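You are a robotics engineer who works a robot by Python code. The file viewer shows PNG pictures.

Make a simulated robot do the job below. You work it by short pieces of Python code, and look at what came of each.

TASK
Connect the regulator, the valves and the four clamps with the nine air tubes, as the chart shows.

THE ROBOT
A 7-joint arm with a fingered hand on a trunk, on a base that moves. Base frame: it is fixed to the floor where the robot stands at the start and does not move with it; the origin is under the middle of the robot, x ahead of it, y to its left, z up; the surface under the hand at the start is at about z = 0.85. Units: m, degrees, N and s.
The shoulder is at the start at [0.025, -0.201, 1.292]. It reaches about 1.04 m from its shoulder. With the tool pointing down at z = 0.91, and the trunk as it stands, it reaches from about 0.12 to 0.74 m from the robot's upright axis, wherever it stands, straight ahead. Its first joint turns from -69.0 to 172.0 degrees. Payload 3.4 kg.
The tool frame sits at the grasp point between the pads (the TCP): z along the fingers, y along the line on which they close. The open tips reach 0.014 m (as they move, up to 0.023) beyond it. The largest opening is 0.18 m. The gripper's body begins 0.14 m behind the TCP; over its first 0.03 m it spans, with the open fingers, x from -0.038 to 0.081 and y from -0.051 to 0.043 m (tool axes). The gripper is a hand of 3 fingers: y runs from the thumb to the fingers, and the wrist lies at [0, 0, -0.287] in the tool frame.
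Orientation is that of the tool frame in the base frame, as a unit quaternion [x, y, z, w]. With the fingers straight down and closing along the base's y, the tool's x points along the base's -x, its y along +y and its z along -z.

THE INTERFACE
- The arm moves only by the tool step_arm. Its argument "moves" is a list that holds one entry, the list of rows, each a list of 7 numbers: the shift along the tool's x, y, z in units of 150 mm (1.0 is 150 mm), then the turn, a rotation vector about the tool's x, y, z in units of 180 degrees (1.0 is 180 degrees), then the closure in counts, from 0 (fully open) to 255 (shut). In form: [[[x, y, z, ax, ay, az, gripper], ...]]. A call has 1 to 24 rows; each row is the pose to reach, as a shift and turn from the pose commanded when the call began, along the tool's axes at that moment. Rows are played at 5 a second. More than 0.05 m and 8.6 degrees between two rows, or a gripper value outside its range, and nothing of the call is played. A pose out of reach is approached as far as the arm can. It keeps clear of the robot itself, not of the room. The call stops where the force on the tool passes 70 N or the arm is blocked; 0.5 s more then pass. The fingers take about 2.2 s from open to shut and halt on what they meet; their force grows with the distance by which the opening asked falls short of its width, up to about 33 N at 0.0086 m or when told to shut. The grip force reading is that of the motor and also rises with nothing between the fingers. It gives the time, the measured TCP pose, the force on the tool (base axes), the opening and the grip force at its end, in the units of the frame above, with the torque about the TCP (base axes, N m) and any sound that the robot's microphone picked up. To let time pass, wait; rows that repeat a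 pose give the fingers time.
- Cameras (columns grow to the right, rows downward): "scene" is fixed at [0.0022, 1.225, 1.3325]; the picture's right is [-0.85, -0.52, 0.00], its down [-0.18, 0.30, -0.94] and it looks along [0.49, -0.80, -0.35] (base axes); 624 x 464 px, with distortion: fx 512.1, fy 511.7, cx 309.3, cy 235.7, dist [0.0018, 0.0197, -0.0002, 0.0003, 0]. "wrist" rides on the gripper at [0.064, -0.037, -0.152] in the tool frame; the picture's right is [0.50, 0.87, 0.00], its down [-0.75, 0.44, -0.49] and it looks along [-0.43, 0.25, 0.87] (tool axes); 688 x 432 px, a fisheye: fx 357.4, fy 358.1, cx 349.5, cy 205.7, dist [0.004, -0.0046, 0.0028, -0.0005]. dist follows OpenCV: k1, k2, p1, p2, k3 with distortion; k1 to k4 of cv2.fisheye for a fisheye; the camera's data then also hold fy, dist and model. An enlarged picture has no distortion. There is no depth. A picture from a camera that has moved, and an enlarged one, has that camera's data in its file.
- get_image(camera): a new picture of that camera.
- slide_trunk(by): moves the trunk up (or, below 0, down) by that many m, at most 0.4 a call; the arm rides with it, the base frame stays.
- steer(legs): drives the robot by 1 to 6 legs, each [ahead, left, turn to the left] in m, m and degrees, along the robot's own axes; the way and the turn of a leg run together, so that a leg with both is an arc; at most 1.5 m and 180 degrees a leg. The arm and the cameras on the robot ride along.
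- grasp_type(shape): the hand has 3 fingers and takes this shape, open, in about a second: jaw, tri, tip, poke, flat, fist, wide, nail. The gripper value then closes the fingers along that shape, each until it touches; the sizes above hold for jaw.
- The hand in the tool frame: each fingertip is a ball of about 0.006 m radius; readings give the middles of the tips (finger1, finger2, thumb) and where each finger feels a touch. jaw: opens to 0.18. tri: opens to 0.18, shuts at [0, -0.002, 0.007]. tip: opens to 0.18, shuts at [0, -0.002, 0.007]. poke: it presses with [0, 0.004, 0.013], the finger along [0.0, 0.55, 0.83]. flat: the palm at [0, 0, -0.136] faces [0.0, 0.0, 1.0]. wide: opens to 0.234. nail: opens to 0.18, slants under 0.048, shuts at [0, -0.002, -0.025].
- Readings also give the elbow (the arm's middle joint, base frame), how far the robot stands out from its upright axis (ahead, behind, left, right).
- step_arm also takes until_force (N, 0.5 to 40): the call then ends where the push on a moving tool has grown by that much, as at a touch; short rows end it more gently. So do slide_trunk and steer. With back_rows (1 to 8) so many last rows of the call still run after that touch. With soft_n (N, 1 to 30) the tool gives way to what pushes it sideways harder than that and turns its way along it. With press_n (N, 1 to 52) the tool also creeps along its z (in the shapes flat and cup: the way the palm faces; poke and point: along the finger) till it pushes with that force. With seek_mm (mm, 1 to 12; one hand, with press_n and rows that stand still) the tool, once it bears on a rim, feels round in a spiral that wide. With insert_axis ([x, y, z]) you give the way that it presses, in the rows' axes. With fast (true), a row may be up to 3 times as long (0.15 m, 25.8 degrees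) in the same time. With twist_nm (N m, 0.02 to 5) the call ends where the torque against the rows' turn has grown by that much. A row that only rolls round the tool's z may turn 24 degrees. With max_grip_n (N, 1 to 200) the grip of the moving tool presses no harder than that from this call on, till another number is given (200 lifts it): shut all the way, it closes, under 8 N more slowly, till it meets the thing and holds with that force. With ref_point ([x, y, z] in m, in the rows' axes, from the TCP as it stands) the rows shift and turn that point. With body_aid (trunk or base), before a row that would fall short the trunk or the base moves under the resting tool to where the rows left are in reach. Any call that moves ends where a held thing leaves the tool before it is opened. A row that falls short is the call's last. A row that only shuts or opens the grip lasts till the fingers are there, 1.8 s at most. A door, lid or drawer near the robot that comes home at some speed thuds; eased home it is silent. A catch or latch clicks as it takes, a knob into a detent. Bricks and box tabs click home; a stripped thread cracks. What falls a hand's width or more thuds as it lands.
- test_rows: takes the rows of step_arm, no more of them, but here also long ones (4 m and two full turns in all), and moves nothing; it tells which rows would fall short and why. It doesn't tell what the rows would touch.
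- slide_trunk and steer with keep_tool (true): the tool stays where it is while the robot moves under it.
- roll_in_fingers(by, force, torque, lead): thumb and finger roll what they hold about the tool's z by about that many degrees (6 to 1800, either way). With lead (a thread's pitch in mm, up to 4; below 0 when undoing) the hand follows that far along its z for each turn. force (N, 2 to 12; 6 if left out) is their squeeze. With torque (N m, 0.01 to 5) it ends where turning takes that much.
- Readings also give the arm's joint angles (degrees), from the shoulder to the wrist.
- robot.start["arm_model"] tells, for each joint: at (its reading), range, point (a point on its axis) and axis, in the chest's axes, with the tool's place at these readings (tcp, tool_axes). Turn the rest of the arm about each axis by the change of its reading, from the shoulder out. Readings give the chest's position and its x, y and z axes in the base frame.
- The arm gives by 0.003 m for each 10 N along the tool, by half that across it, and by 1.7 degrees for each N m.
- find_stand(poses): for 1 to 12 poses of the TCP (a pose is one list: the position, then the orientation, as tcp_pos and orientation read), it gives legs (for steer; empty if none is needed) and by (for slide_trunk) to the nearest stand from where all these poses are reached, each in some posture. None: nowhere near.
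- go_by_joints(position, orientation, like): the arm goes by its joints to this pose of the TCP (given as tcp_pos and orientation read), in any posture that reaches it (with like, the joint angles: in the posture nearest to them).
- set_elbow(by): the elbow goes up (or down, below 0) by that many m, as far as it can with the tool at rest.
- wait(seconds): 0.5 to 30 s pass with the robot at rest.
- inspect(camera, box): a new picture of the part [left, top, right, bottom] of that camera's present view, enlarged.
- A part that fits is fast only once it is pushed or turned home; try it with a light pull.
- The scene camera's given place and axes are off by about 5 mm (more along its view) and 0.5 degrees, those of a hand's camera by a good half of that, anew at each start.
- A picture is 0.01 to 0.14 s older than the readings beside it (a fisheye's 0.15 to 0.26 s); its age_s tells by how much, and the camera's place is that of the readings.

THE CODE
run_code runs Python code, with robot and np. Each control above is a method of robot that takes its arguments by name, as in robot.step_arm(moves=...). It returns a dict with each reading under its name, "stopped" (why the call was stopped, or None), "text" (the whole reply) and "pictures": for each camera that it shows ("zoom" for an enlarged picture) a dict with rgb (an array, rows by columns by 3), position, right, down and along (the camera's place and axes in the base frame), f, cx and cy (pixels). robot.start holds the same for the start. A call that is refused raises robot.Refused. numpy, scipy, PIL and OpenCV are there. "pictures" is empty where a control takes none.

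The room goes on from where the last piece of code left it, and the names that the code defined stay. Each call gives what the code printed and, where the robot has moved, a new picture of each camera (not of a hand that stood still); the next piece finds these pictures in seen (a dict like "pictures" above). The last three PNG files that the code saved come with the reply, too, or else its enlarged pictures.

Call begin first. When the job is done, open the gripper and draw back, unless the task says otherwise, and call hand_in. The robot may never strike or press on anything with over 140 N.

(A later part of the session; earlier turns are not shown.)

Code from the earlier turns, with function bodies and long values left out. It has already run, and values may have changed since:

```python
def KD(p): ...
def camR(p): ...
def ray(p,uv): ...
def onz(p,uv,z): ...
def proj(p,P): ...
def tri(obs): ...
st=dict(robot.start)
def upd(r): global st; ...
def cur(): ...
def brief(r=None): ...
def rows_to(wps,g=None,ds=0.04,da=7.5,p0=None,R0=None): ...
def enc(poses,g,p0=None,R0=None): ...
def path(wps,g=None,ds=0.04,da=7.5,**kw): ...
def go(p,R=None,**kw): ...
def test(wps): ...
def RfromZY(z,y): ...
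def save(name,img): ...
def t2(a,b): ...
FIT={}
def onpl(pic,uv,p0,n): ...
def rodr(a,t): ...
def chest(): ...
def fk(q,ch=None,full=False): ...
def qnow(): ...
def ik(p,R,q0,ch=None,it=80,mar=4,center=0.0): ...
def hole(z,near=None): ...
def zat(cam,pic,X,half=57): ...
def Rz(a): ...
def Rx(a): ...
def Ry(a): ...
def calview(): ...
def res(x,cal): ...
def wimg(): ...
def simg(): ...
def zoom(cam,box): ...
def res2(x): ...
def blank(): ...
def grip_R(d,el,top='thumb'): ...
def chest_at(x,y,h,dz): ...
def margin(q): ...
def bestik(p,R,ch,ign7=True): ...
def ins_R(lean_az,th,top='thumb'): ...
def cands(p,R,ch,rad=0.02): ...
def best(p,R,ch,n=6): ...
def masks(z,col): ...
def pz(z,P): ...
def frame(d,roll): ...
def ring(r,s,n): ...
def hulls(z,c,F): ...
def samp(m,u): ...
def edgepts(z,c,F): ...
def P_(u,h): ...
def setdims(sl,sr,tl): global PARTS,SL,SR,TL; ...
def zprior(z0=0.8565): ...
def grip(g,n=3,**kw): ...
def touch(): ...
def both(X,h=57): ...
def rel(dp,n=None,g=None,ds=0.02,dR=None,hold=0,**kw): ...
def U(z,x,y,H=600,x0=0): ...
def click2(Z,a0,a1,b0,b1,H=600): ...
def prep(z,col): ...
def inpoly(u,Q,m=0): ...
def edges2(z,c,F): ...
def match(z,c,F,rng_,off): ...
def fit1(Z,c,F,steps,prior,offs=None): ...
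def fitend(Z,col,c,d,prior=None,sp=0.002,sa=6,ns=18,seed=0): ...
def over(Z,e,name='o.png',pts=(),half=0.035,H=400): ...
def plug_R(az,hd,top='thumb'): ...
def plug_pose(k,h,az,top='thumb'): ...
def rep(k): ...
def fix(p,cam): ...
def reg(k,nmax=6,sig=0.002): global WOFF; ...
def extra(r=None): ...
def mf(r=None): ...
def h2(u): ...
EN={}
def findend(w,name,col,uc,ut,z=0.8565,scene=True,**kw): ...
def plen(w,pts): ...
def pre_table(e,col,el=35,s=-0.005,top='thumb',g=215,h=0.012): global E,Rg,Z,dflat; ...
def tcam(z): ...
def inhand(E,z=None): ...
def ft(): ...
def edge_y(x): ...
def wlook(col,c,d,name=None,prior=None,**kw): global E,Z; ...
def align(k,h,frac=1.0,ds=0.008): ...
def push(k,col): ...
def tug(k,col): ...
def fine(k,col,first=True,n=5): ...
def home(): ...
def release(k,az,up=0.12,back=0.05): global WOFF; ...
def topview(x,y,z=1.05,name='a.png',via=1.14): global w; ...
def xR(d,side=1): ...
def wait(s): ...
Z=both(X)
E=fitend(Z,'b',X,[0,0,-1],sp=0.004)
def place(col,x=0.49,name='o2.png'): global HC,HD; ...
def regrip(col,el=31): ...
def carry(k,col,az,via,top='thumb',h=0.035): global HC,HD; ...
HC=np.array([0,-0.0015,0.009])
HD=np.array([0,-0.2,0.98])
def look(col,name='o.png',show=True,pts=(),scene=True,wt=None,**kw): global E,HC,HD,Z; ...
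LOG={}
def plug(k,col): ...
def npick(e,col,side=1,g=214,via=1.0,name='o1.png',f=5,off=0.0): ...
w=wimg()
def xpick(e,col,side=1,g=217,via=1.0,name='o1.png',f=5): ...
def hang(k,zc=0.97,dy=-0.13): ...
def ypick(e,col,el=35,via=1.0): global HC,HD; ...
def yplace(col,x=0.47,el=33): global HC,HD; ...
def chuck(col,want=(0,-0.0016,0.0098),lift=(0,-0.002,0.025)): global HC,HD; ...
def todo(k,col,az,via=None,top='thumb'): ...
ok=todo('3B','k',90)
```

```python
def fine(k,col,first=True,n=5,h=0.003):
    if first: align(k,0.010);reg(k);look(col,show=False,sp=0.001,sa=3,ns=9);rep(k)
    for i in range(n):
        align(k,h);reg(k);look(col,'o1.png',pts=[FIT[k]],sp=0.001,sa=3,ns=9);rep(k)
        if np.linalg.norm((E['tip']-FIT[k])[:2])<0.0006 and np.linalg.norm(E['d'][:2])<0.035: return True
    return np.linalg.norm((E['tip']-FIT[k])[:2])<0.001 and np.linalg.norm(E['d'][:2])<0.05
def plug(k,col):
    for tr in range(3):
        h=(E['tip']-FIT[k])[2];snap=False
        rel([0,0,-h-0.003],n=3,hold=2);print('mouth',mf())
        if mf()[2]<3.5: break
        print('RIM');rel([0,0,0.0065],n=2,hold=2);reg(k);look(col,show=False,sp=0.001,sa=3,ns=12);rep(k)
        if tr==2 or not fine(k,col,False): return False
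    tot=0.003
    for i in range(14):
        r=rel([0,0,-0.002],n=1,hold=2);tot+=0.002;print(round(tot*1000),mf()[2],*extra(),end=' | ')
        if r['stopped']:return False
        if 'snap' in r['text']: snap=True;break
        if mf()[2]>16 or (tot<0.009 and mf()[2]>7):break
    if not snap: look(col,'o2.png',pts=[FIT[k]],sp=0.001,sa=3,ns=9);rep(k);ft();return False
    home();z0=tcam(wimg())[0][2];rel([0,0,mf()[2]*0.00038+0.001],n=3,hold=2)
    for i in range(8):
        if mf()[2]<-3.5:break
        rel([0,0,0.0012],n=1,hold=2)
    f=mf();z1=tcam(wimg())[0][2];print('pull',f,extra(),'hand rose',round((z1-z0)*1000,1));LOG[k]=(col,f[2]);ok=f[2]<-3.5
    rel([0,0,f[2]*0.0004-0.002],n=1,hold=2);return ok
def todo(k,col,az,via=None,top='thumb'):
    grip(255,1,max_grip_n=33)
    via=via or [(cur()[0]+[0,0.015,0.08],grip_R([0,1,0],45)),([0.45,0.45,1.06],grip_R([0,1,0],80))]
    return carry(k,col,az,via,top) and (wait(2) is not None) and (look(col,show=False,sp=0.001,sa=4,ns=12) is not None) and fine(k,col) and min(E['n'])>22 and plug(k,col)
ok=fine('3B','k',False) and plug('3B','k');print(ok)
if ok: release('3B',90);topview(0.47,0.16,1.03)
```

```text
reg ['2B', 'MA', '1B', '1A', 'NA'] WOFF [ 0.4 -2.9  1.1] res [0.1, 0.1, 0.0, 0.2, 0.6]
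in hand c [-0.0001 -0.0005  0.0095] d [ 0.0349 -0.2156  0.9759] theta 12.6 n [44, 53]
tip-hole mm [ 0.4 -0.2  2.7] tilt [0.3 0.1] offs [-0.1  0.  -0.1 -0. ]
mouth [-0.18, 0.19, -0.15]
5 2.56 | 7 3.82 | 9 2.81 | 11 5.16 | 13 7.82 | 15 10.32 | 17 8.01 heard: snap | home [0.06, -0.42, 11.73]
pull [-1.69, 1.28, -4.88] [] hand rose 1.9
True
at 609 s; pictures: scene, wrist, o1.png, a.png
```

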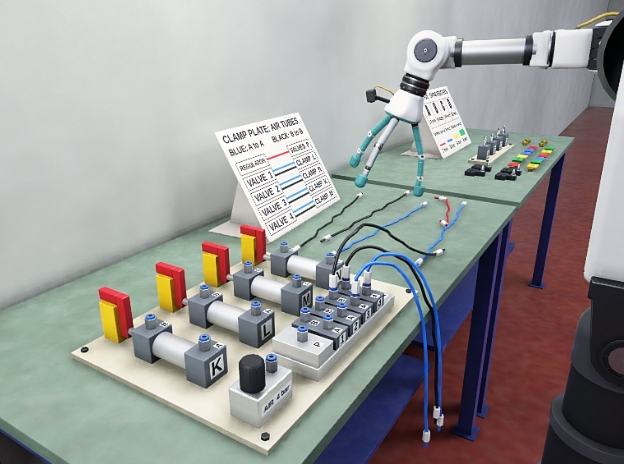

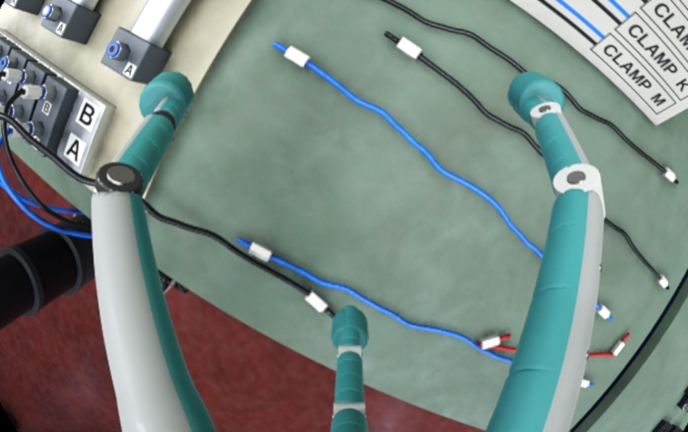

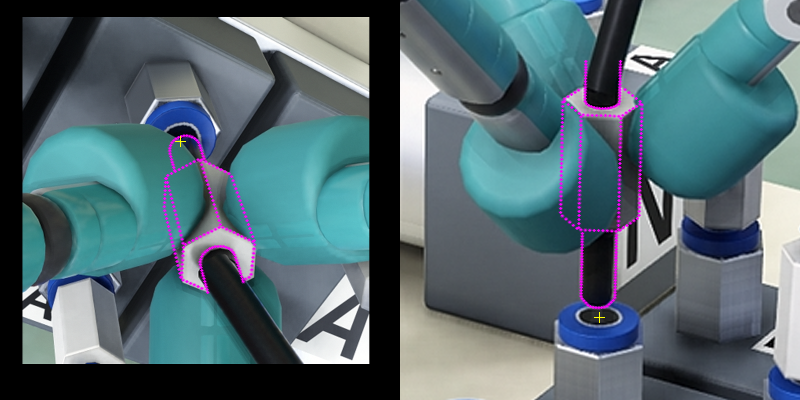

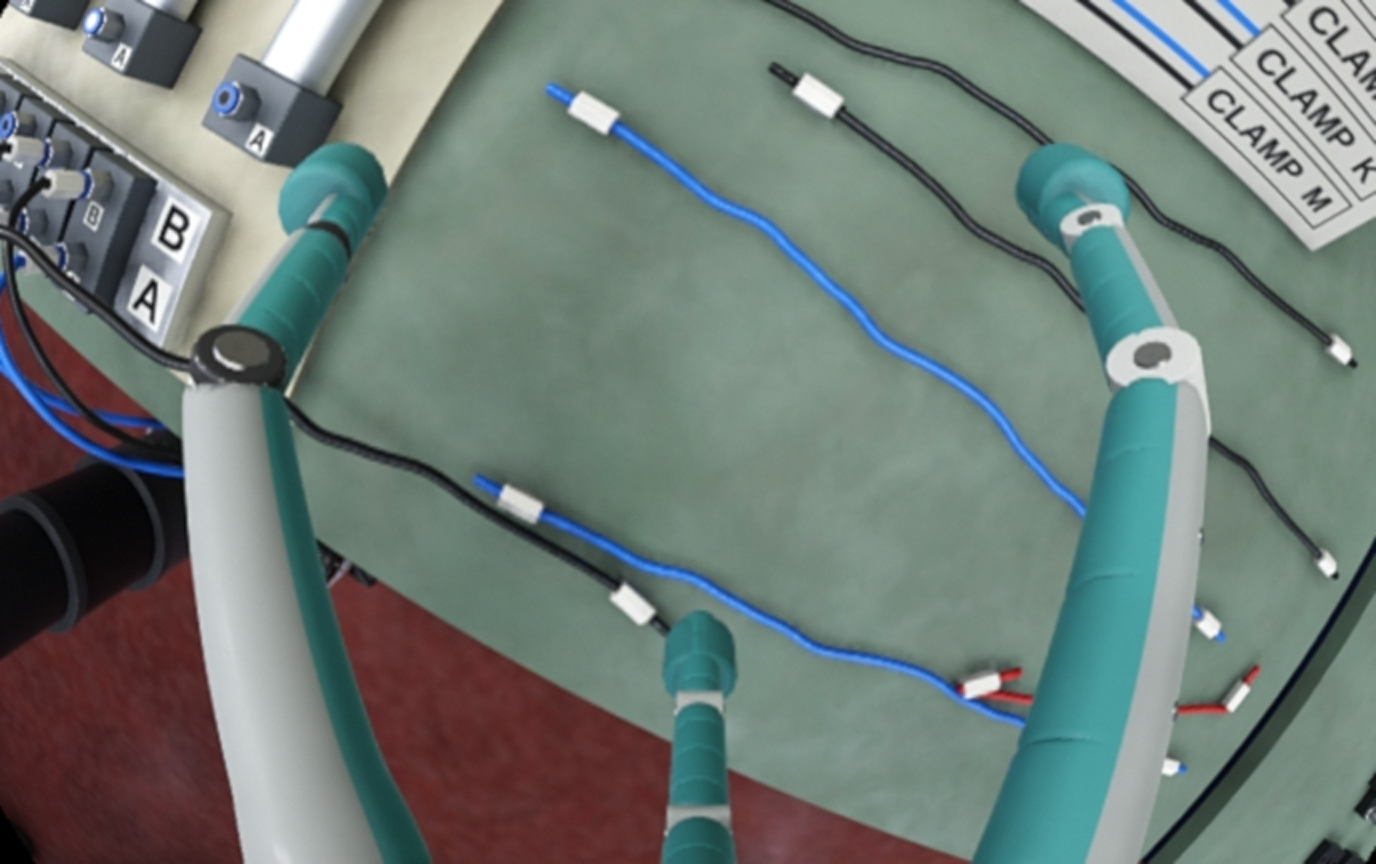

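```python
im=findend(w,'t','k',h2((632,604)),h2((672,633)),scene=False,z=0.8575)
for sd in(1,-1): print(sd,xR(EN['t']['d'],sd).apply([0,-1,0]))
if xpick(EN['t'],'k',side=-1):
    if hang('3B',zc=0.93,dy=-0.07): topview(0.45,0.14,1.02,via=1.06)
```

```text
t [0.33   0.1133 0.8583] [-0.2426 -0.9699  0.0218] [119] [0. 0.]
1 [ 0.9701 -0.2427  0.    ]
-1 [-0.9701  0.2427  0.    ]
in hand c [ 0.0008 -0.0012  0.0277] d [-0.9999 -0.0131  0.0099] theta 89.4 n [142]
STOP stopped in row 9: the force on the tool changed by as much as was asked; the commanded pos
down at 0.8686
g 252 w 0.0121 ff 5.3 F [-0.02, -0.6, 3.27] tips [[9, 8, 8], [-7, 6, 7], [0, -11, 6]] ['touch: [[0.0065, 0.0052, 0.0083], [-0.0074, 0.0033, 0.008], [-0.0008, -0.0077, 0.0089]]']
g 252 w 0.0113 ff 4.8 F [0.2, 0.9, 0.2] tips [[7, 6, 6], [-7, 6, 5], [0, -11, 6]] ['touch: [[0.0045, 0.0031, 0.0074], [-0.0068, 0.0033, 0.0112], [-0.0007, -0.0066, 0.0085]]']
g 252 w 0.0054 ff 3.9 F [-0.5, -0.4, -0.4] tips [[4, 3, 6], [-9, 7, 7], [-1, -7, 7]] ['touch: [[0.0025, 0.0026, 0.0098], [-0.0091, 0.0031, 0.0125], [-0.0017, -0.0054, 0.0106]]']
at 641 s; pictures: scene, wrist, tmp.png, o1.png, a.png
```

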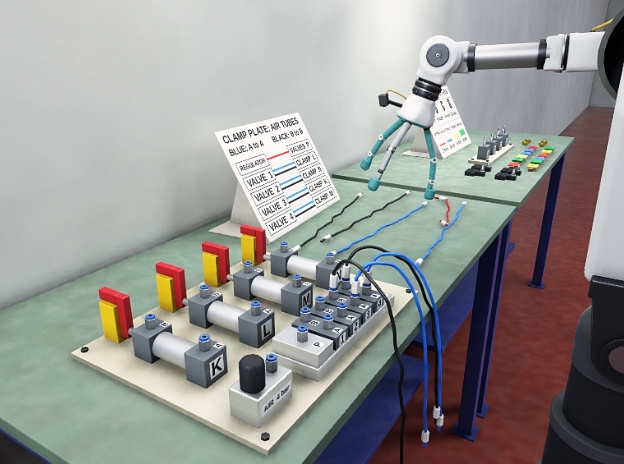

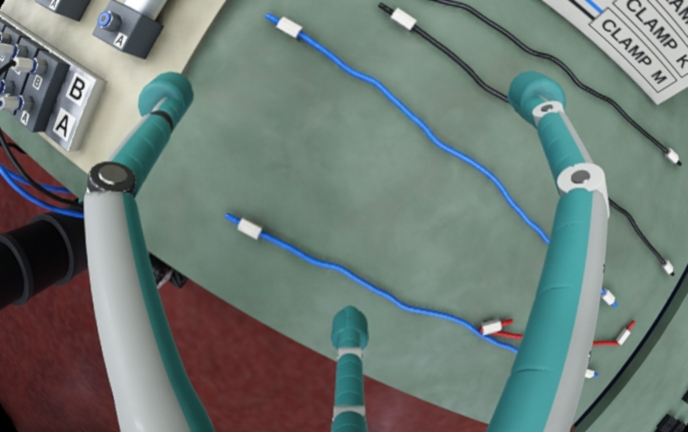

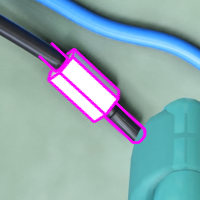

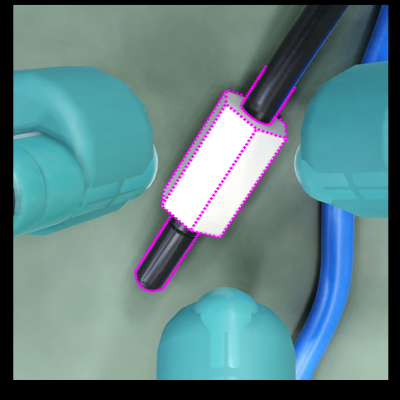

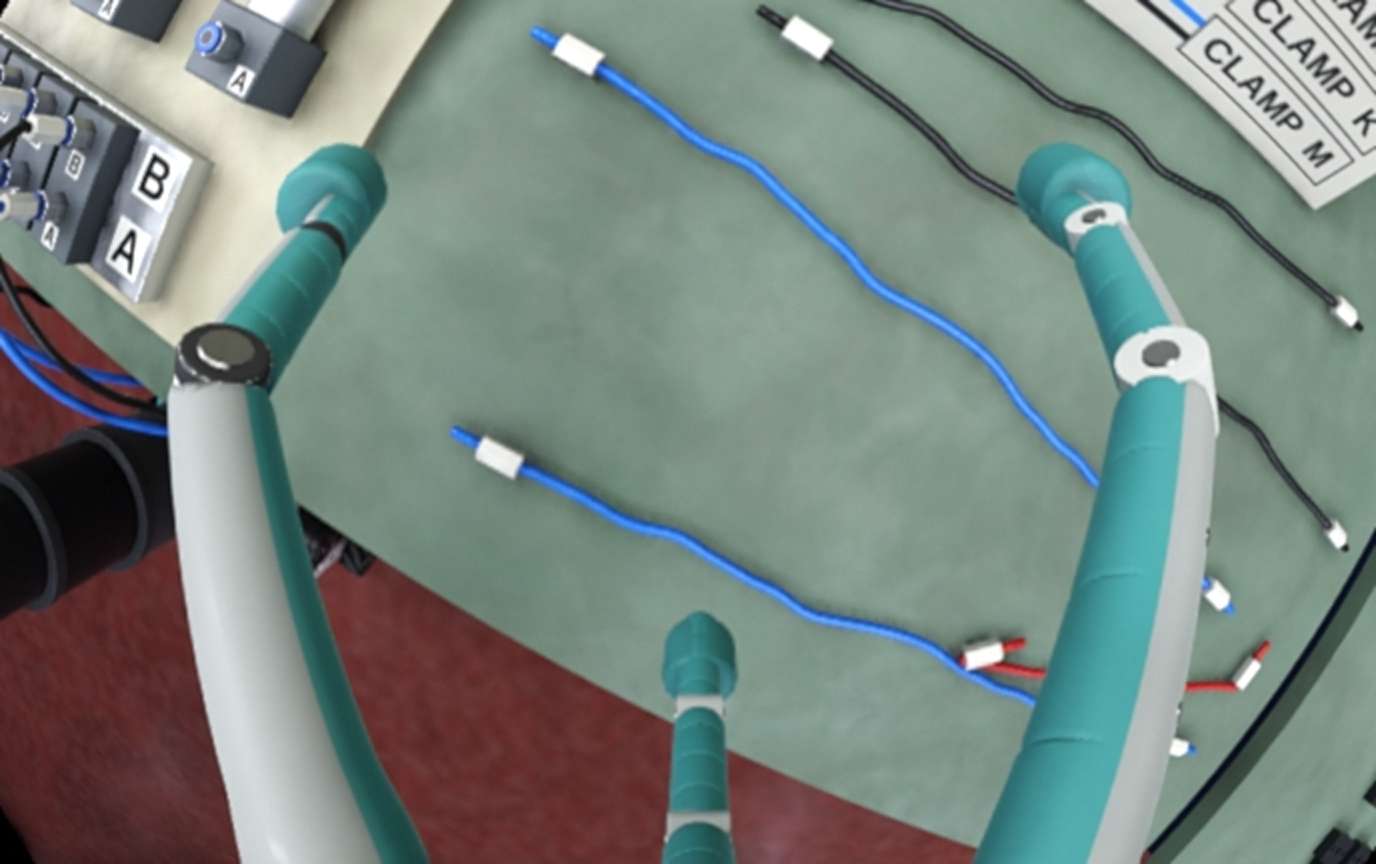

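```python
im=findend(w,'b2','b',h2((499,457)),h2((453,431)),scene=False,z=0.8575)
ok=ypick(EN['b2'],'b') and yplace('b',0.45) and chuck('b');print('grip',ok)
if ok: ok=todo('2A','b',75);print('plug',ok)
if ok: release('2A',75);topview(0.47,0.2,1.05)
```

```text
b2 [0.3486 0.1904 0.8575] [-0.0563  0.9984  0.0028] [161] [-0. -0.]
in hand c [-0.0001  0.0208  0.0191] d [-0.0001 -0.5878  0.809 ] theta 36.0 n [115]
STOP stopped in row 13: the force on the tool changed by as much as was asked; the commanded po
g 250 w 0.0104 ff 6.2 F [-0.2, -0.6, 0.1] tips [[8, 2, 6], [-8, 3, 6], [-1, -5, 5]] ['touch: [[0.0047, 0.004, 0.0089], [-0.0043, 0.0045, 0.0095], -]']
in hand c [0.0001 0.003  0.0126] d [ 0.0365 -0.6807  0.7317] theta 43.0 n [57]
in hand c [0.001  0.0027 0.012 ] d [ 0.1243 -0.6445  0.7544] theta 41.0 n [126]
rests [ 0.0014 -0.0008  0.0005] [0.1236 0.9843 0.1263]
g 250 w 0.0178 ff 15.6 F [0.27, 0.37, 1.31] tips [[10, 5, 5], [-10, 6, 4], [0, -12, 5]] ['touch: [[0.0059, 0.0029, 0.0052], [-0.0058, 0.0027, 0.0036], [-0.0003, -0.0078, 0.0075]]']
g 255 w 0.0182 ff 27.6 F [-0.02, 0.02, -0.23] tips [[9, 5, 4], [-7, 5, 6], [0, -9, 4]] ['touch: [[0.0062, 0.0043, 0.0046], [-0.005, 0.004, 0.0038], [0.0005, -0.0062, 0.0052]]']
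in hand c [ 0.0008 -0.0015  0.0087] d [ 0.0551 -0.431   0.9006] theta 25.8 n [79]
grip True
t 678.1 pos [0.3465, 0.567, 0.9968] q [0.966, -0.128, -0.057, 0.215] F [-0.2, -0.2, -0.1] T [0.02, 0.0, -0.01] w 0.0174 ff 33.1 stop None J [99.2, 12.7, -110.2, 95.1, -77.9, 96.6, 4.0]
g 255 w 0.0174 ff 33.1 F [-0.04, -0.07, -0.16] tips [[9, 5, 4], [-7, 5, 5], [0, -9, 4]] ['touch: [[0.0056, 0.0039, 0.0039], [-0.0052, 0.0036, 0.0038], [0.0003, -0.0059, 0.0047]]']
reg ['2A', '2B', '1A', '1B', 'P'] WOFF [-1.2 -0.9  1.5] res [0.1, 0.2, 0.1, 0.1, 0.0]
in hand c [ 0.0003 -0.0013  0.0101] d [ 0.0115 -0.2329  0.9724] theta 13.5 n [40, 65]
tip-hole mm [-2.8 -7.3 35.8] tilt [ -5.5 -10.9] offs [ 0.   0.2 -0.1  0.1]
in hand c [ 0.0002 -0.0014  0.01  ] d [ 0.0243 -0.2104  0.9773] theta 12.2 n [42, 69]
reg ['2B', '1A', '1B', 'P'] WOFF [ 0.2 -0.1  0.2] res [0.1, 0.1, 0.0, 0.1]
in hand c [ 0.0004 -0.0015  0.0096] d [ 0.0259 -0.206   0.9782] theta 12.0 n [44, 60]
tip-hole mm [-0.3 -0.1  9.5] tilt [ 0.2 -0.1] offs [-0. -0.  0.  0.]
reg ['2B', '1A', '1B', 'P'] WOFF [-2.6 -1.6  2.3] res [0.1, 0.1, 0.0, 0.0]
in hand c [ 0.0005 -0.0016  0.0099] d [ 0.0301 -0.2005  0.9792] theta 11.7 n [41, 59]
tip-hole mm [ 0.2 -0.4  3.3] tilt [ 0.3 -0.4] offs [ 0.1  0.2 -0.2  0.2]
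mouth [-0.8, 0.22, 0.3]
5 1.88 | 7 3.28 | 9 2.6 | 11 4.51 | 13 7.61 | 15 9.9 | 17 8.98 heard: snap | home [-0.46, -0.39, 12.77]
pull [-0.39, 1.79, -5.0] [] hand rose 1.0
plug True
at 705 s; pictures: scene, wrist, o.png, o1.png, a.png
```

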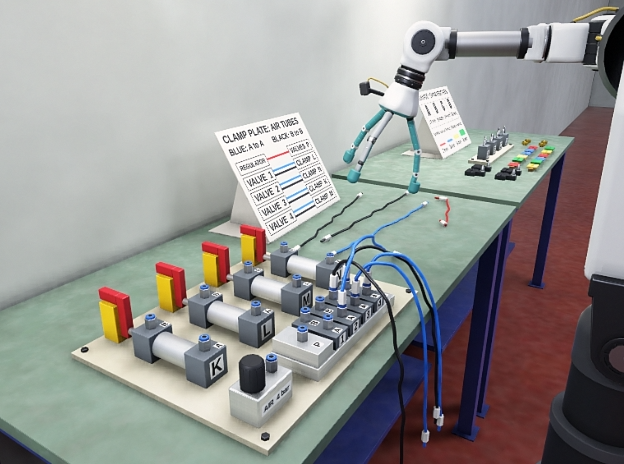

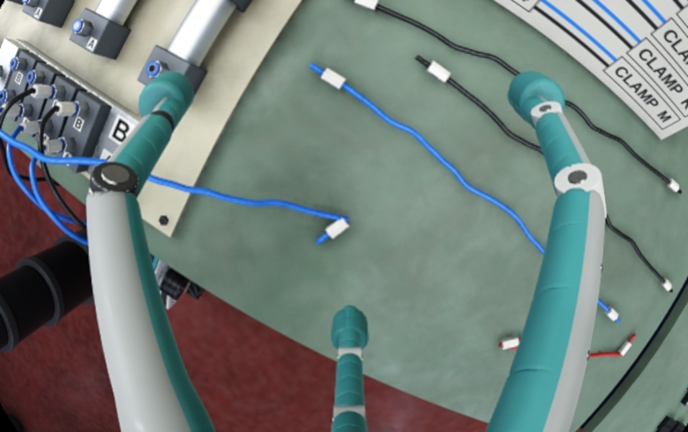

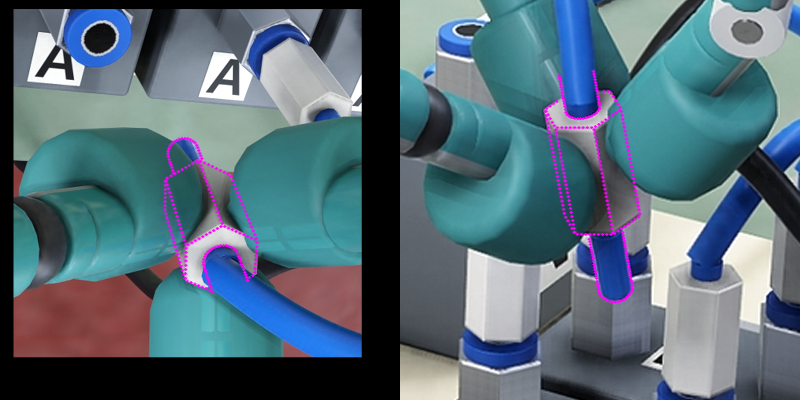

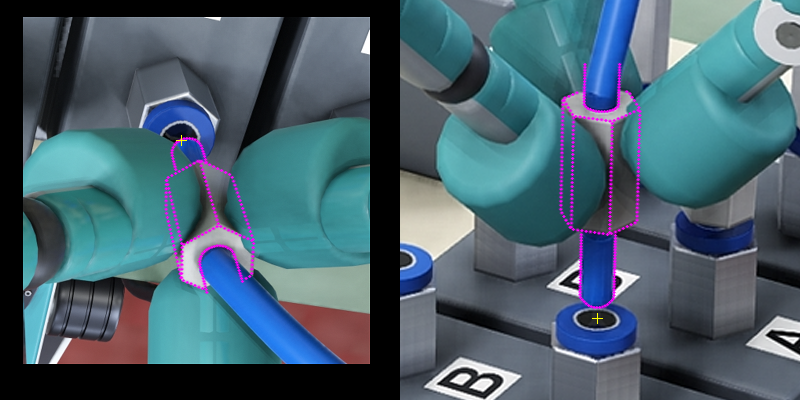

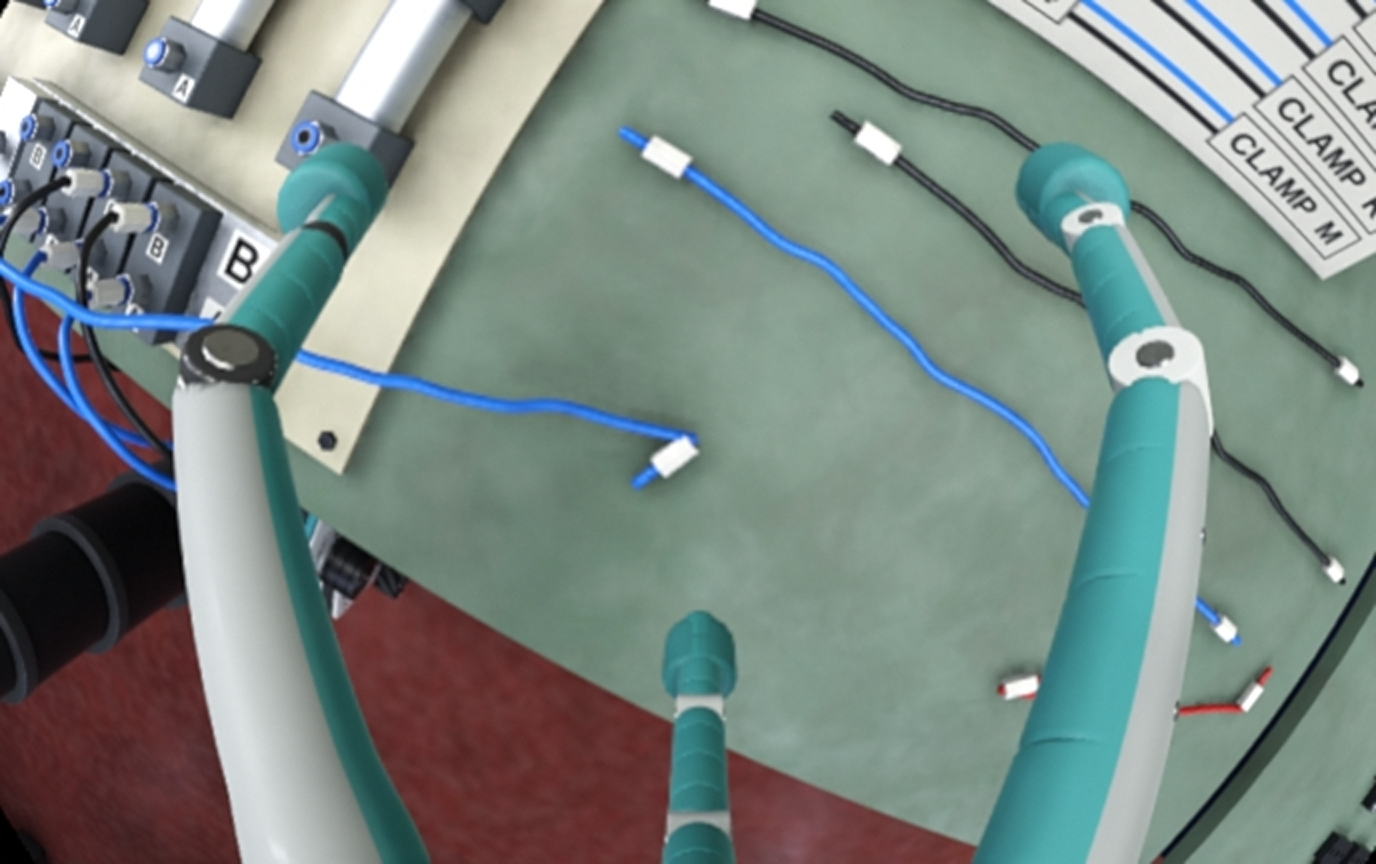

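```python
im=findend(w,'t','b',h2((674,456)),h2((635,486)),scene=False,z=0.8575)
for sd in(1,-1): print(sd,xR(EN['t']['d'],sd).apply([0,-1,0]))
def xpick(e,col,side=1,g=217,via=1.0,name='o1.png',f=5,off=0.0,lat=0.0):
    R=xR(e['d'],side);c=e['c'].copy()
    path([([c[0],c[1],via],R),([c[0],c[1],c[2]+0.05],R)],g=g);go(c+[0,0,0.028],R,ds=0.02);wait(0.5)
    wlook(col,e['c'],e['d'],name,prior=lambda c_,d:np.array([(c_[2]-e['c'][2])*3,(d[2]-e['d'][2])*0.002]));p,R=tcam(Z[0]);inhand(E)
    dp=(E['c']+off*E['d']-R.apply([0,-0.003-lat,0])-p)*[1,1,0];dR=xR(E['d'],side)*R.inv()
    rel(dp+[0,0,-0.010],dR=dR);rel([0,0,-0.02],ds=0.0015,until_force=2)
    grip(g,3,press_n=3);print('down at',round(tcam(wimg())[0][2],4));grip(252,6,max_grip_n=f,press_n=3);ft();r=rel([0,0,0.03],ds=0.006,hold=1);ft()
    return 'touch' in st['text'] and not r['stopped']
sd=1 if xR(EN['t']['d'],1).apply([0,-1,0])[1]>0 else -1
ok=xpick(EN['t'],'b',side=sd,g=220,off=0.002,lat=0.002);print(ok)
```

```text
t [0.4056 0.173  0.8572] [-0.9338  0.3576 -0.0121] [104] [-0. -0.]
1 [-0.3576 -0.9339  0.    ]
-1 [0.3576 0.9339 0.    ]
in hand c [ 0.0002 -0.0014  0.0298] d [-0.9998 -0.0046 -0.0199] theta 91.1 n [137]
STOP stopped in row 7: the force on the tool changed by as much as was asked; the commanded pos
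down at 0.8691
g 252 w 0.0 ff 0.0 F [0.03, 1.14, 2.71] tips [[8, 5, 8], [-1, 0, 8], [0, -11, 8]] []
g 252 w 0.0 ff 4.9 F [0.1, 0.0, 0.5] tips [[6, 4, 10], [-4, 3, 8], [0, -5, 8]] []
False
at 716 s; pictures: scene, wrist, tmp.png, o1.png
```

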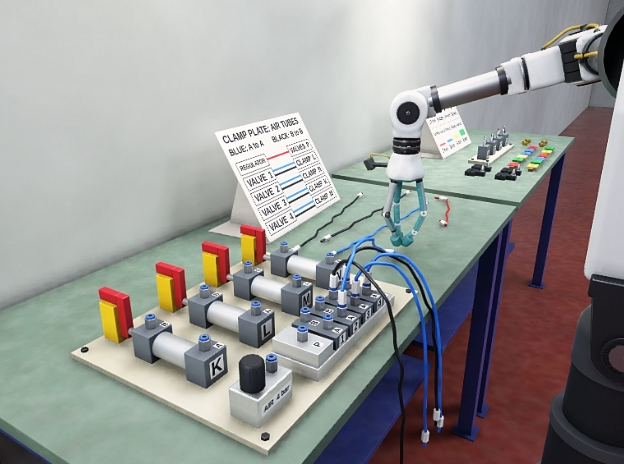

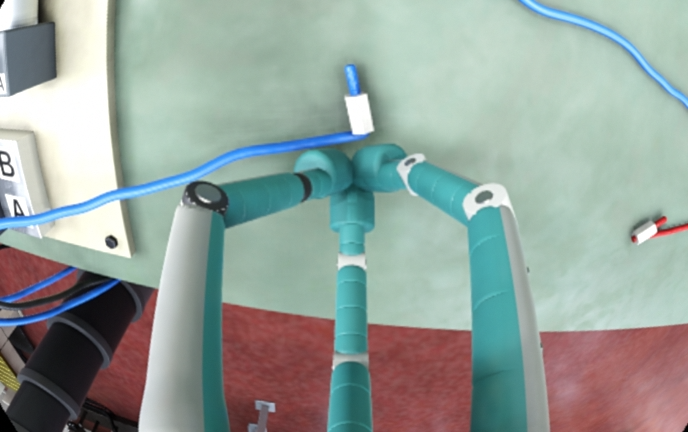

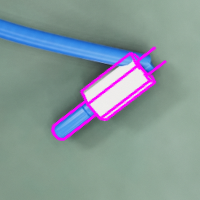

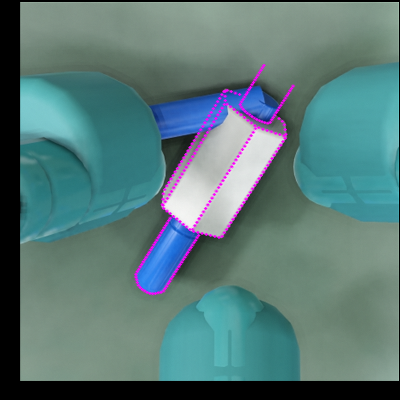

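```python
grip(217,3);w=wimg();im=findend(w,'t','b',(359,115),(351,65),scene=False,z=0.8575)
sd=1 if xR(EN['t']['d'],1).apply([0,-1,0])[1]>0 else -1
ok=xpick(EN['t'],'b',side=sd,via=0.91);print(ok)
if ok:
    if hang('2A',zc=0.95,dy=-0.05): topview(0.52,0.2,1.04,via=1.06)
```

```text
t [0.4333 0.1679 0.8586] [ 0.9366  0.35   -0.0172] [173] [-0.   0.1]
in hand c [-0.0013 -0.0012  0.0282] d [0.9999 0.0066 0.0151] theta 89.1 n [171]
STOP stopped in row 11: the force on the tool changed by as much as was asked; the commanded po
down at 0.8646
g 252 w 0.0152 ff 5.3 F [0.27, 0.3, 2.64] tips [[6, 7, 6], [-6, 6, 5], [0, -16, 6]] ['touch: [[0.0064, 0.0035, 0.0083], [-0.0058, 0.0026, 0.0082], [0.0, -0.0108, 0.0094]]']
g 252 w 0.0146 ff 5.6 F [0.1, 0.1, -0.1] tips [[6, 6, 4], [-6, 6, 5], [0, -13, 7]] ['touch: [[0.004, 0.0029, 0.0092], [-0.0046, 0.0027, 0.0095], [0.0005, -0.0089, 0.0093]]']
True
g 252 w 0.0145 ff 5.2 F [0.7, -1.4, -0.6] tips [[6, 6, 4], [-6, 6, 5], [0, -13, 7]] ['touch: [[0.0053, 0.0026, 0.0095], [-0.0058, 0.0022, 0.0104], [-0.0004, -0.0087, 0.0091]]']
at 750 s; pictures: scene, wrist, tmp.png, o1.png, a.png
```

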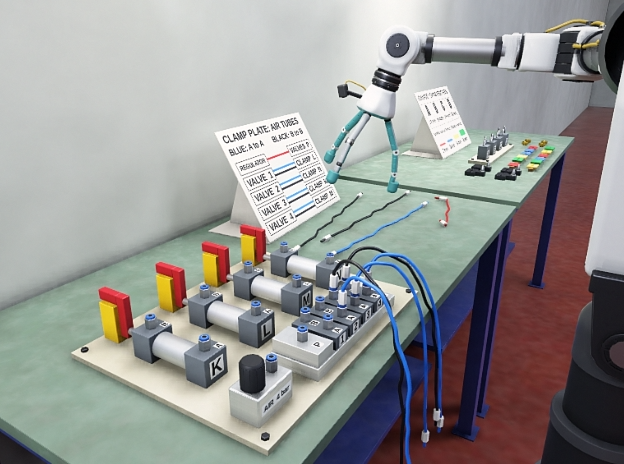

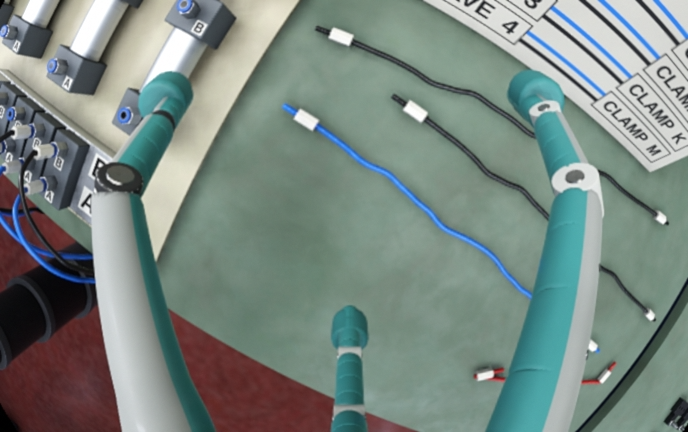

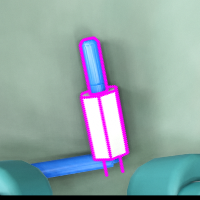

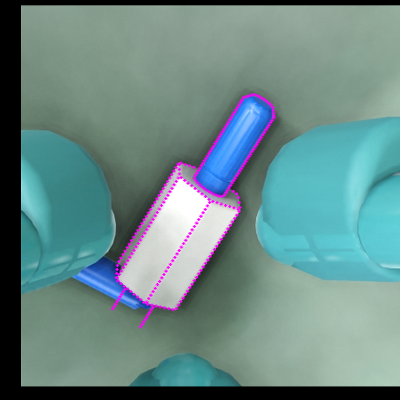

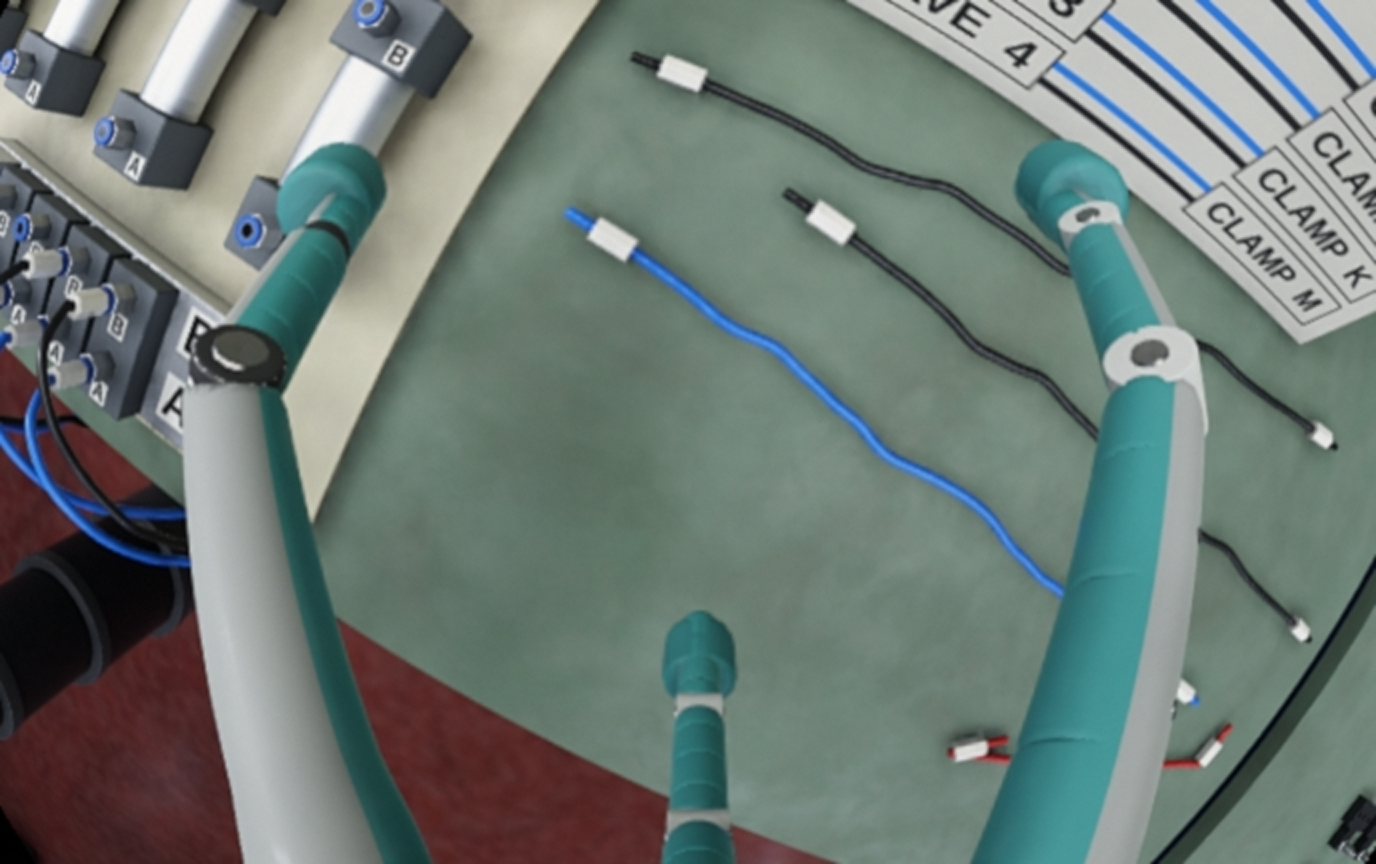

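```python
im=findend(w,'b4','b',h2((612,240)),h2((567,212)),scene=False,z=0.8575)
ok=ypick(EN['b4'],'b') and yplace('b',0.47) and chuck('b');print('grip',ok)
if ok: HD=np.array([0,-0.22,0.975]);ok=todo('1A','b',75);print('plug',ok)
if ok: release('1A',75);topview(0.47,0.24,1.06)
```

```text
b4 [0.5355 0.2558 0.8576] [0.0319 0.9994 0.0103] [151] [-0.  0.]
in hand c [0.0004 0.0206 0.0181] d [ 0.0008 -0.5891  0.808 ] theta 36.1 n [108]
STOP stopped in row 12: the force on the tool changed by as much as was asked; the commanded po
STOP stopped in row 4: the held thing left the tool; the commanded pose is now the measured one
g 250 w 0.0109 ff 5.7 F [-0.5, -0.5, 1.2] tips [[9, 2, 6], [-9, 2, 6], [1, -5, 4]] ['touch: [[0.0049, 0.0027, 0.0091], [-0.0059, 0.004, 0.009], -]']
grip False
at 764 s; pictures: scene, wrist, tmp.png, o1.png
```

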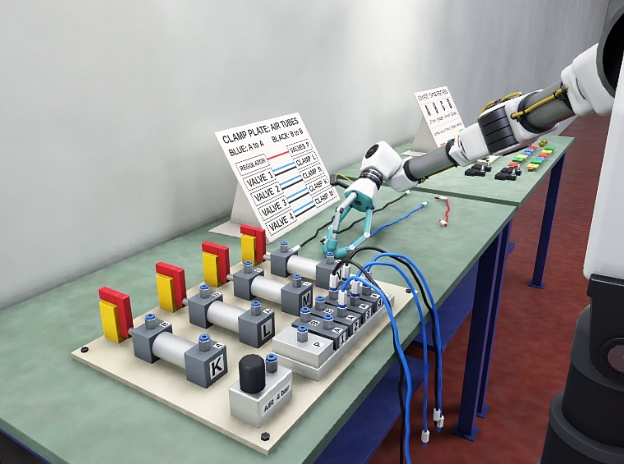

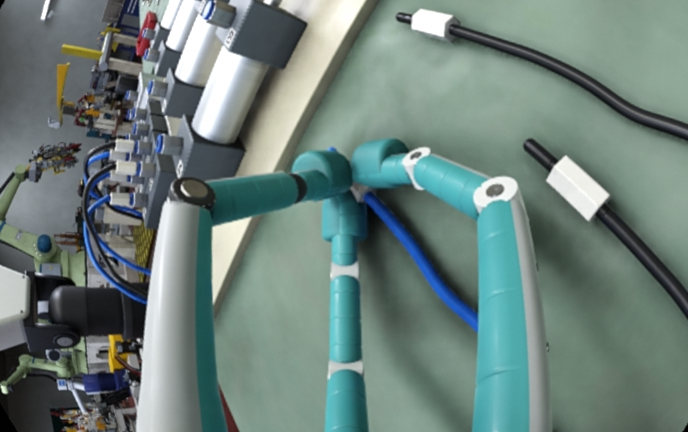

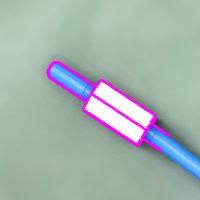

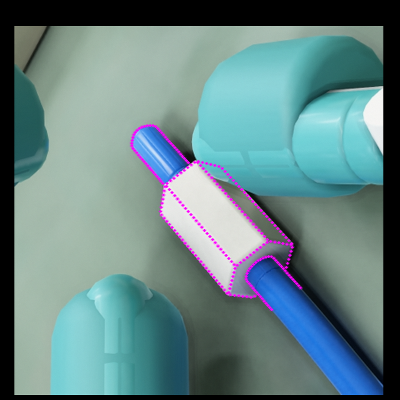

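```python
rel([0,0,0.012],ds=0.004,hold=1);ft()
ok='touch' in st['text'] and yplace('b',0.47) and chuck('b');print('grip',ok)
if ok: HD=np.array([0,-0.22,0.975]);ok=todo('1A','b',75);print('plug',ok)
if ok: release('1A',75);topview(0.47,0.24,1.06)
```

```text
g 250 w 0.0109 ff 6.5 F [-1.1, -0.4, -0.8] tips [[9, 2, 6], [-9, 2, 6], [1, -5, 4]] ['touch: [[0.0051, 0.0032, 0.0083], [-0.0054, 0.0043, 0.009], -]']
in hand c [-0.      0.0034  0.0122] d [ 0.0077 -0.6711  0.7413] theta 42.2 n [52]
in hand c [0.0005 0.0033 0.0115] d [-0.0362 -0.6463  0.7622] theta 40.3 n [142]
rests [-0.0004 -0.0008  0.0005] [-0.0299  0.9915  0.1269]
g 250 w 0.0132 ff 15.1 F [-0.1, 0.37, 0.68] tips [[9, 5, 7], [-9, 5, 6], [0, -9, 6]] ['touch: [[0.0059, 0.0036, 0.0057], [-0.0057, 0.0031, 0.0061], [-0.0003, -0.006, 0.0071]]']
g 255 w 0.0136 ff 27.6 F [0.14, -0.04, -0.34] tips [[8, 6, 6], [-9, 5, 6], [0, -8, 4]] ['touch: [[0.0058, 0.0041, 0.006], [-0.0056, 0.0038, 0.0057], [0.0006, -0.0053, 0.0055]]']
in hand c [-0.0004 -0.0005  0.0081] d [-0.0347 -0.4299  0.9022] theta 25.6 n [66]
grip True
t 790.1 pos [0.3468, 0.6136, 0.9981] q [0.985, -0.131, -0.016, 0.107] F [0.4, -0.3, -0.6] T [0.02, -0.02, 0.0] w 0.0127 ff 33.3 stop None J [92.4, 16.5, -97.8, 101.4, -87.7, 94.9, 9.6]
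g 255 w 0.0127 ff 33.3 F [-0.03, 0.08, -0.12] tips [[8, 5, 6], [-8, 6, 5], [1, -8, 5]] ['touch: [[0.005, 0.0041, 0.0067], [-0.0052, 0.0053, 0.0051], [0.0, -0.0041, 0.0063]]']
reg ['1A', '1B', 'P', '2B'] WOFF [-0.9 -0.7  0.3] res [0.1, 0.1, 0.1, 0.2]
in hand c [-0.0001 -0.0001  0.0097] d [-0.0544 -0.2609  0.9638] theta 15.5 n [38, 71]
tip-hole mm [-1.5  1.7 36. ] tilt [-2.3  3.4] offs [-0.  -0.1  0.1  0. ]
in hand c [-0.0002 -0.0002  0.0097] d [-0.0427 -0.2526  0.9666] theta 14.8 n [39, 70]
reg ['1B', 'P', '2B'] WOFF [-1.1 -0.1  0.3] res [0.0, 0.0, 0.0]
in hand c [-0.0003 -0.0004  0.0102] d [-0.0366 -0.2508  0.9673] theta 14.7 n [38, 66]
tip-hole mm [-0.  -0.8  9.9] tilt [ 0.1 -0.3] offs [ 0.   0.1 -0.   0.1]
reg ['1B', 'P', '2B'] WOFF [ 0.5 -1.5  0.2] res [0.0, 0.0, 0.1]
in hand c [-0.0003 -0.0005  0.0101] d [-0.0301 -0.2395  0.9704] theta 14.0 n [34, 60]
tip-hole mm [ 0.5 -0.3  3.3] tilt [ 0.3 -1. ] offs [ 0.1  0.2 -0.1  0.1]
reg ['1B', 'P', '2B'] WOFF [ 0.1 -0.5  0.3] res [0.0, 0.0, 0.0]
in hand c [-0.0003 -0.0004  0.0099] d [-0.0309 -0.234   0.9717] theta 13.7 n [36, 62]
tip-hole mm [ 0.2 -0.2  1.8] tilt [ 0.  -0.2] offs [-0.  0.  0.  0.]
mouth [-0.1, 0.43, -0.18]
5 1.45 | 7 3.12 | 9 2.9 | 11 4.76 | 13 6.4 | 15 9.3 | 17 8.66 | 19 7.79 heard: snap | home [1.65, -1.03, 11.82]
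pull [0.84, -1.5, -5.1] [] hand rose 1.8
plug True
at 816 s; pictures: scene, wrist, o.png, o1.png, a.png
```

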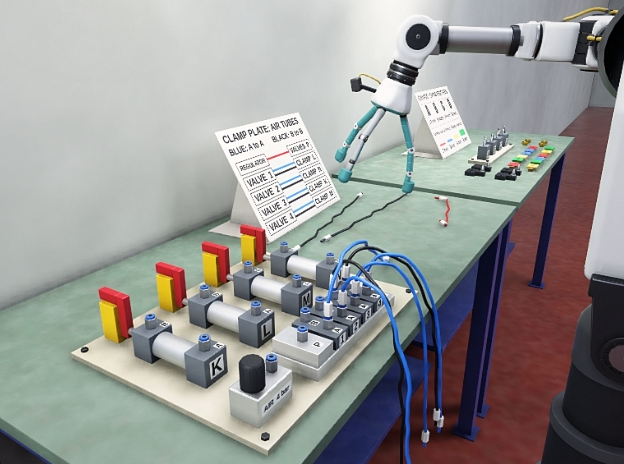

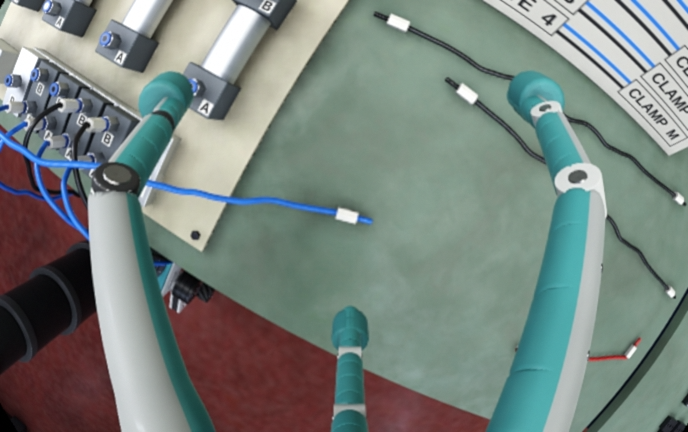

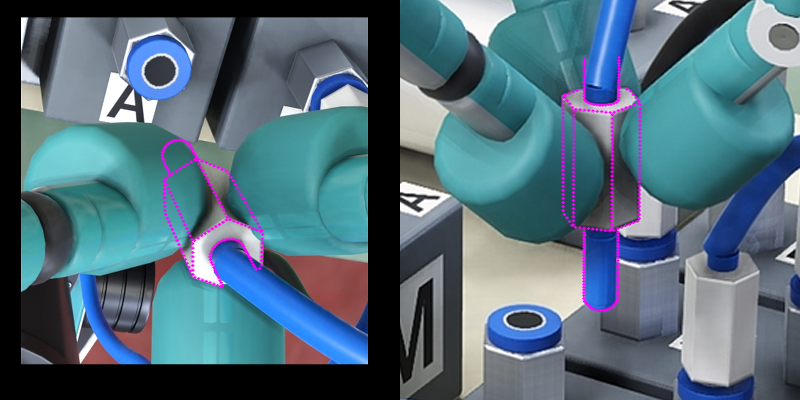

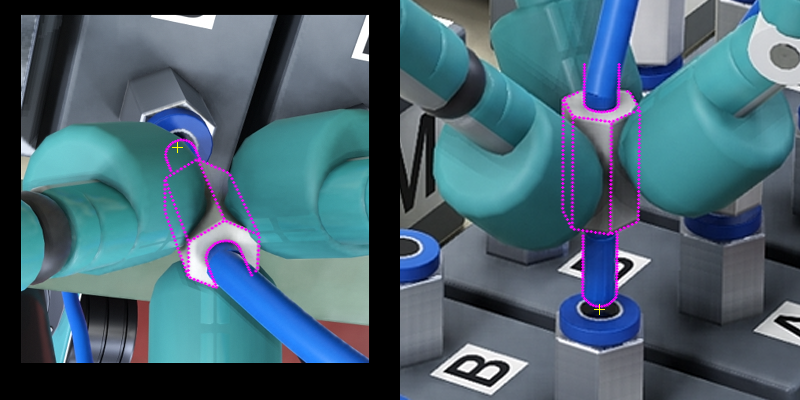

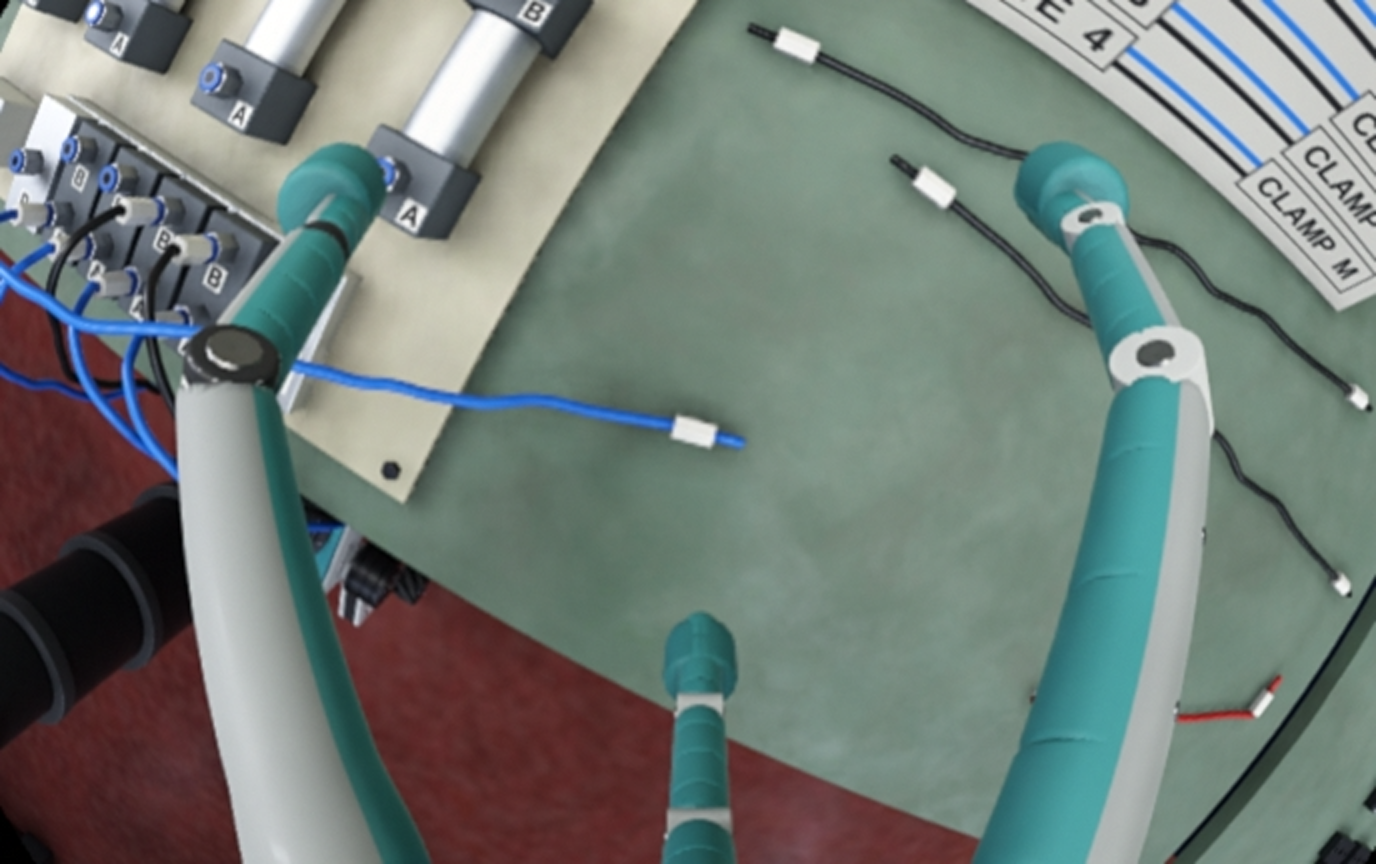

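```python
def hang2(k,y,zc=0.97,back_y=0.52):
    p,R=cur();f=FIT[k];by=st['robot x, y, heading'][1];y0=by-0.17
    wps=[([p[0],p[1],zc],R),([0.34,0.27,zc],R),([0.20,0.29,zc-0.03],R),([0.15,y0-0.06,0.86],R),([0.15,y0,0.78],R)]
    t=test(wps)
    if not t.startswith('every'): print(t[:200])
    r=path(wps,ds=0.025);ft()
    if 'touch' not in st['text']: return False
    r=upd(robot.steer(legs=[[0,y-y0,0]]));print(r['stopped']);rel([0,0,-0.08]);brief()
    grip(185,4);wait(0.7);rel([-0.035,-0.03,0.02],ds=0.02)
    x_,y_,h_=st['robot x, y, heading'];r=upd(robot.steer(legs=[[0,back_y-y_,-h_]]));print(r['stopped'],st['robot x, y, heading'])
    path([([0.13,0.14,0.88],R),([0.25,0.1,1.06],R)]);return True
im=findend(w,'t','b',h2((694,432)),h2((745,443)),scene=False,z=0.8575)
ok=xpick(EN['t'],'b',side=1);print(ok)
if ok and hang2('1A',0.62): topview(0.54,0.2,1.04,via=1.06)
```

```text
t [0.4195 0.2091 0.8578] [ 0.2742 -0.9615  0.0161] [139] [0. 0.]
in hand c [ 0.001  -0.0014  0.0276] d [0.9999 0.0077 0.0135] theta 89.2 n [194]
STOP stopped in row 9: the force on the tool changed by as much as was asked; the commanded pos
down at 0.8651
g 252 w 0.0174 ff 5.4 F [0.01, 0.14, 2.91] tips [[9, 7, 6], [-10, 8, 7], [0, -14, 7]] ['touch: [[0.0076, 0.003, 0.008], [-0.0067, 0.0048, 0.0076], [0.0017, -0.011, 0.0096]]']
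STOP stopped in row 6: the held thing left the tool; the commanded pose is now the measured one
g 252 w 0.0021 ff 0.0 F [0.5, 0.1, 0.1] tips [[6, 4, 7], [-6, 4, 7], [1, -7, 7]] []
False
at 829 s; pictures: scene, wrist, tmp.png, o1.png
```

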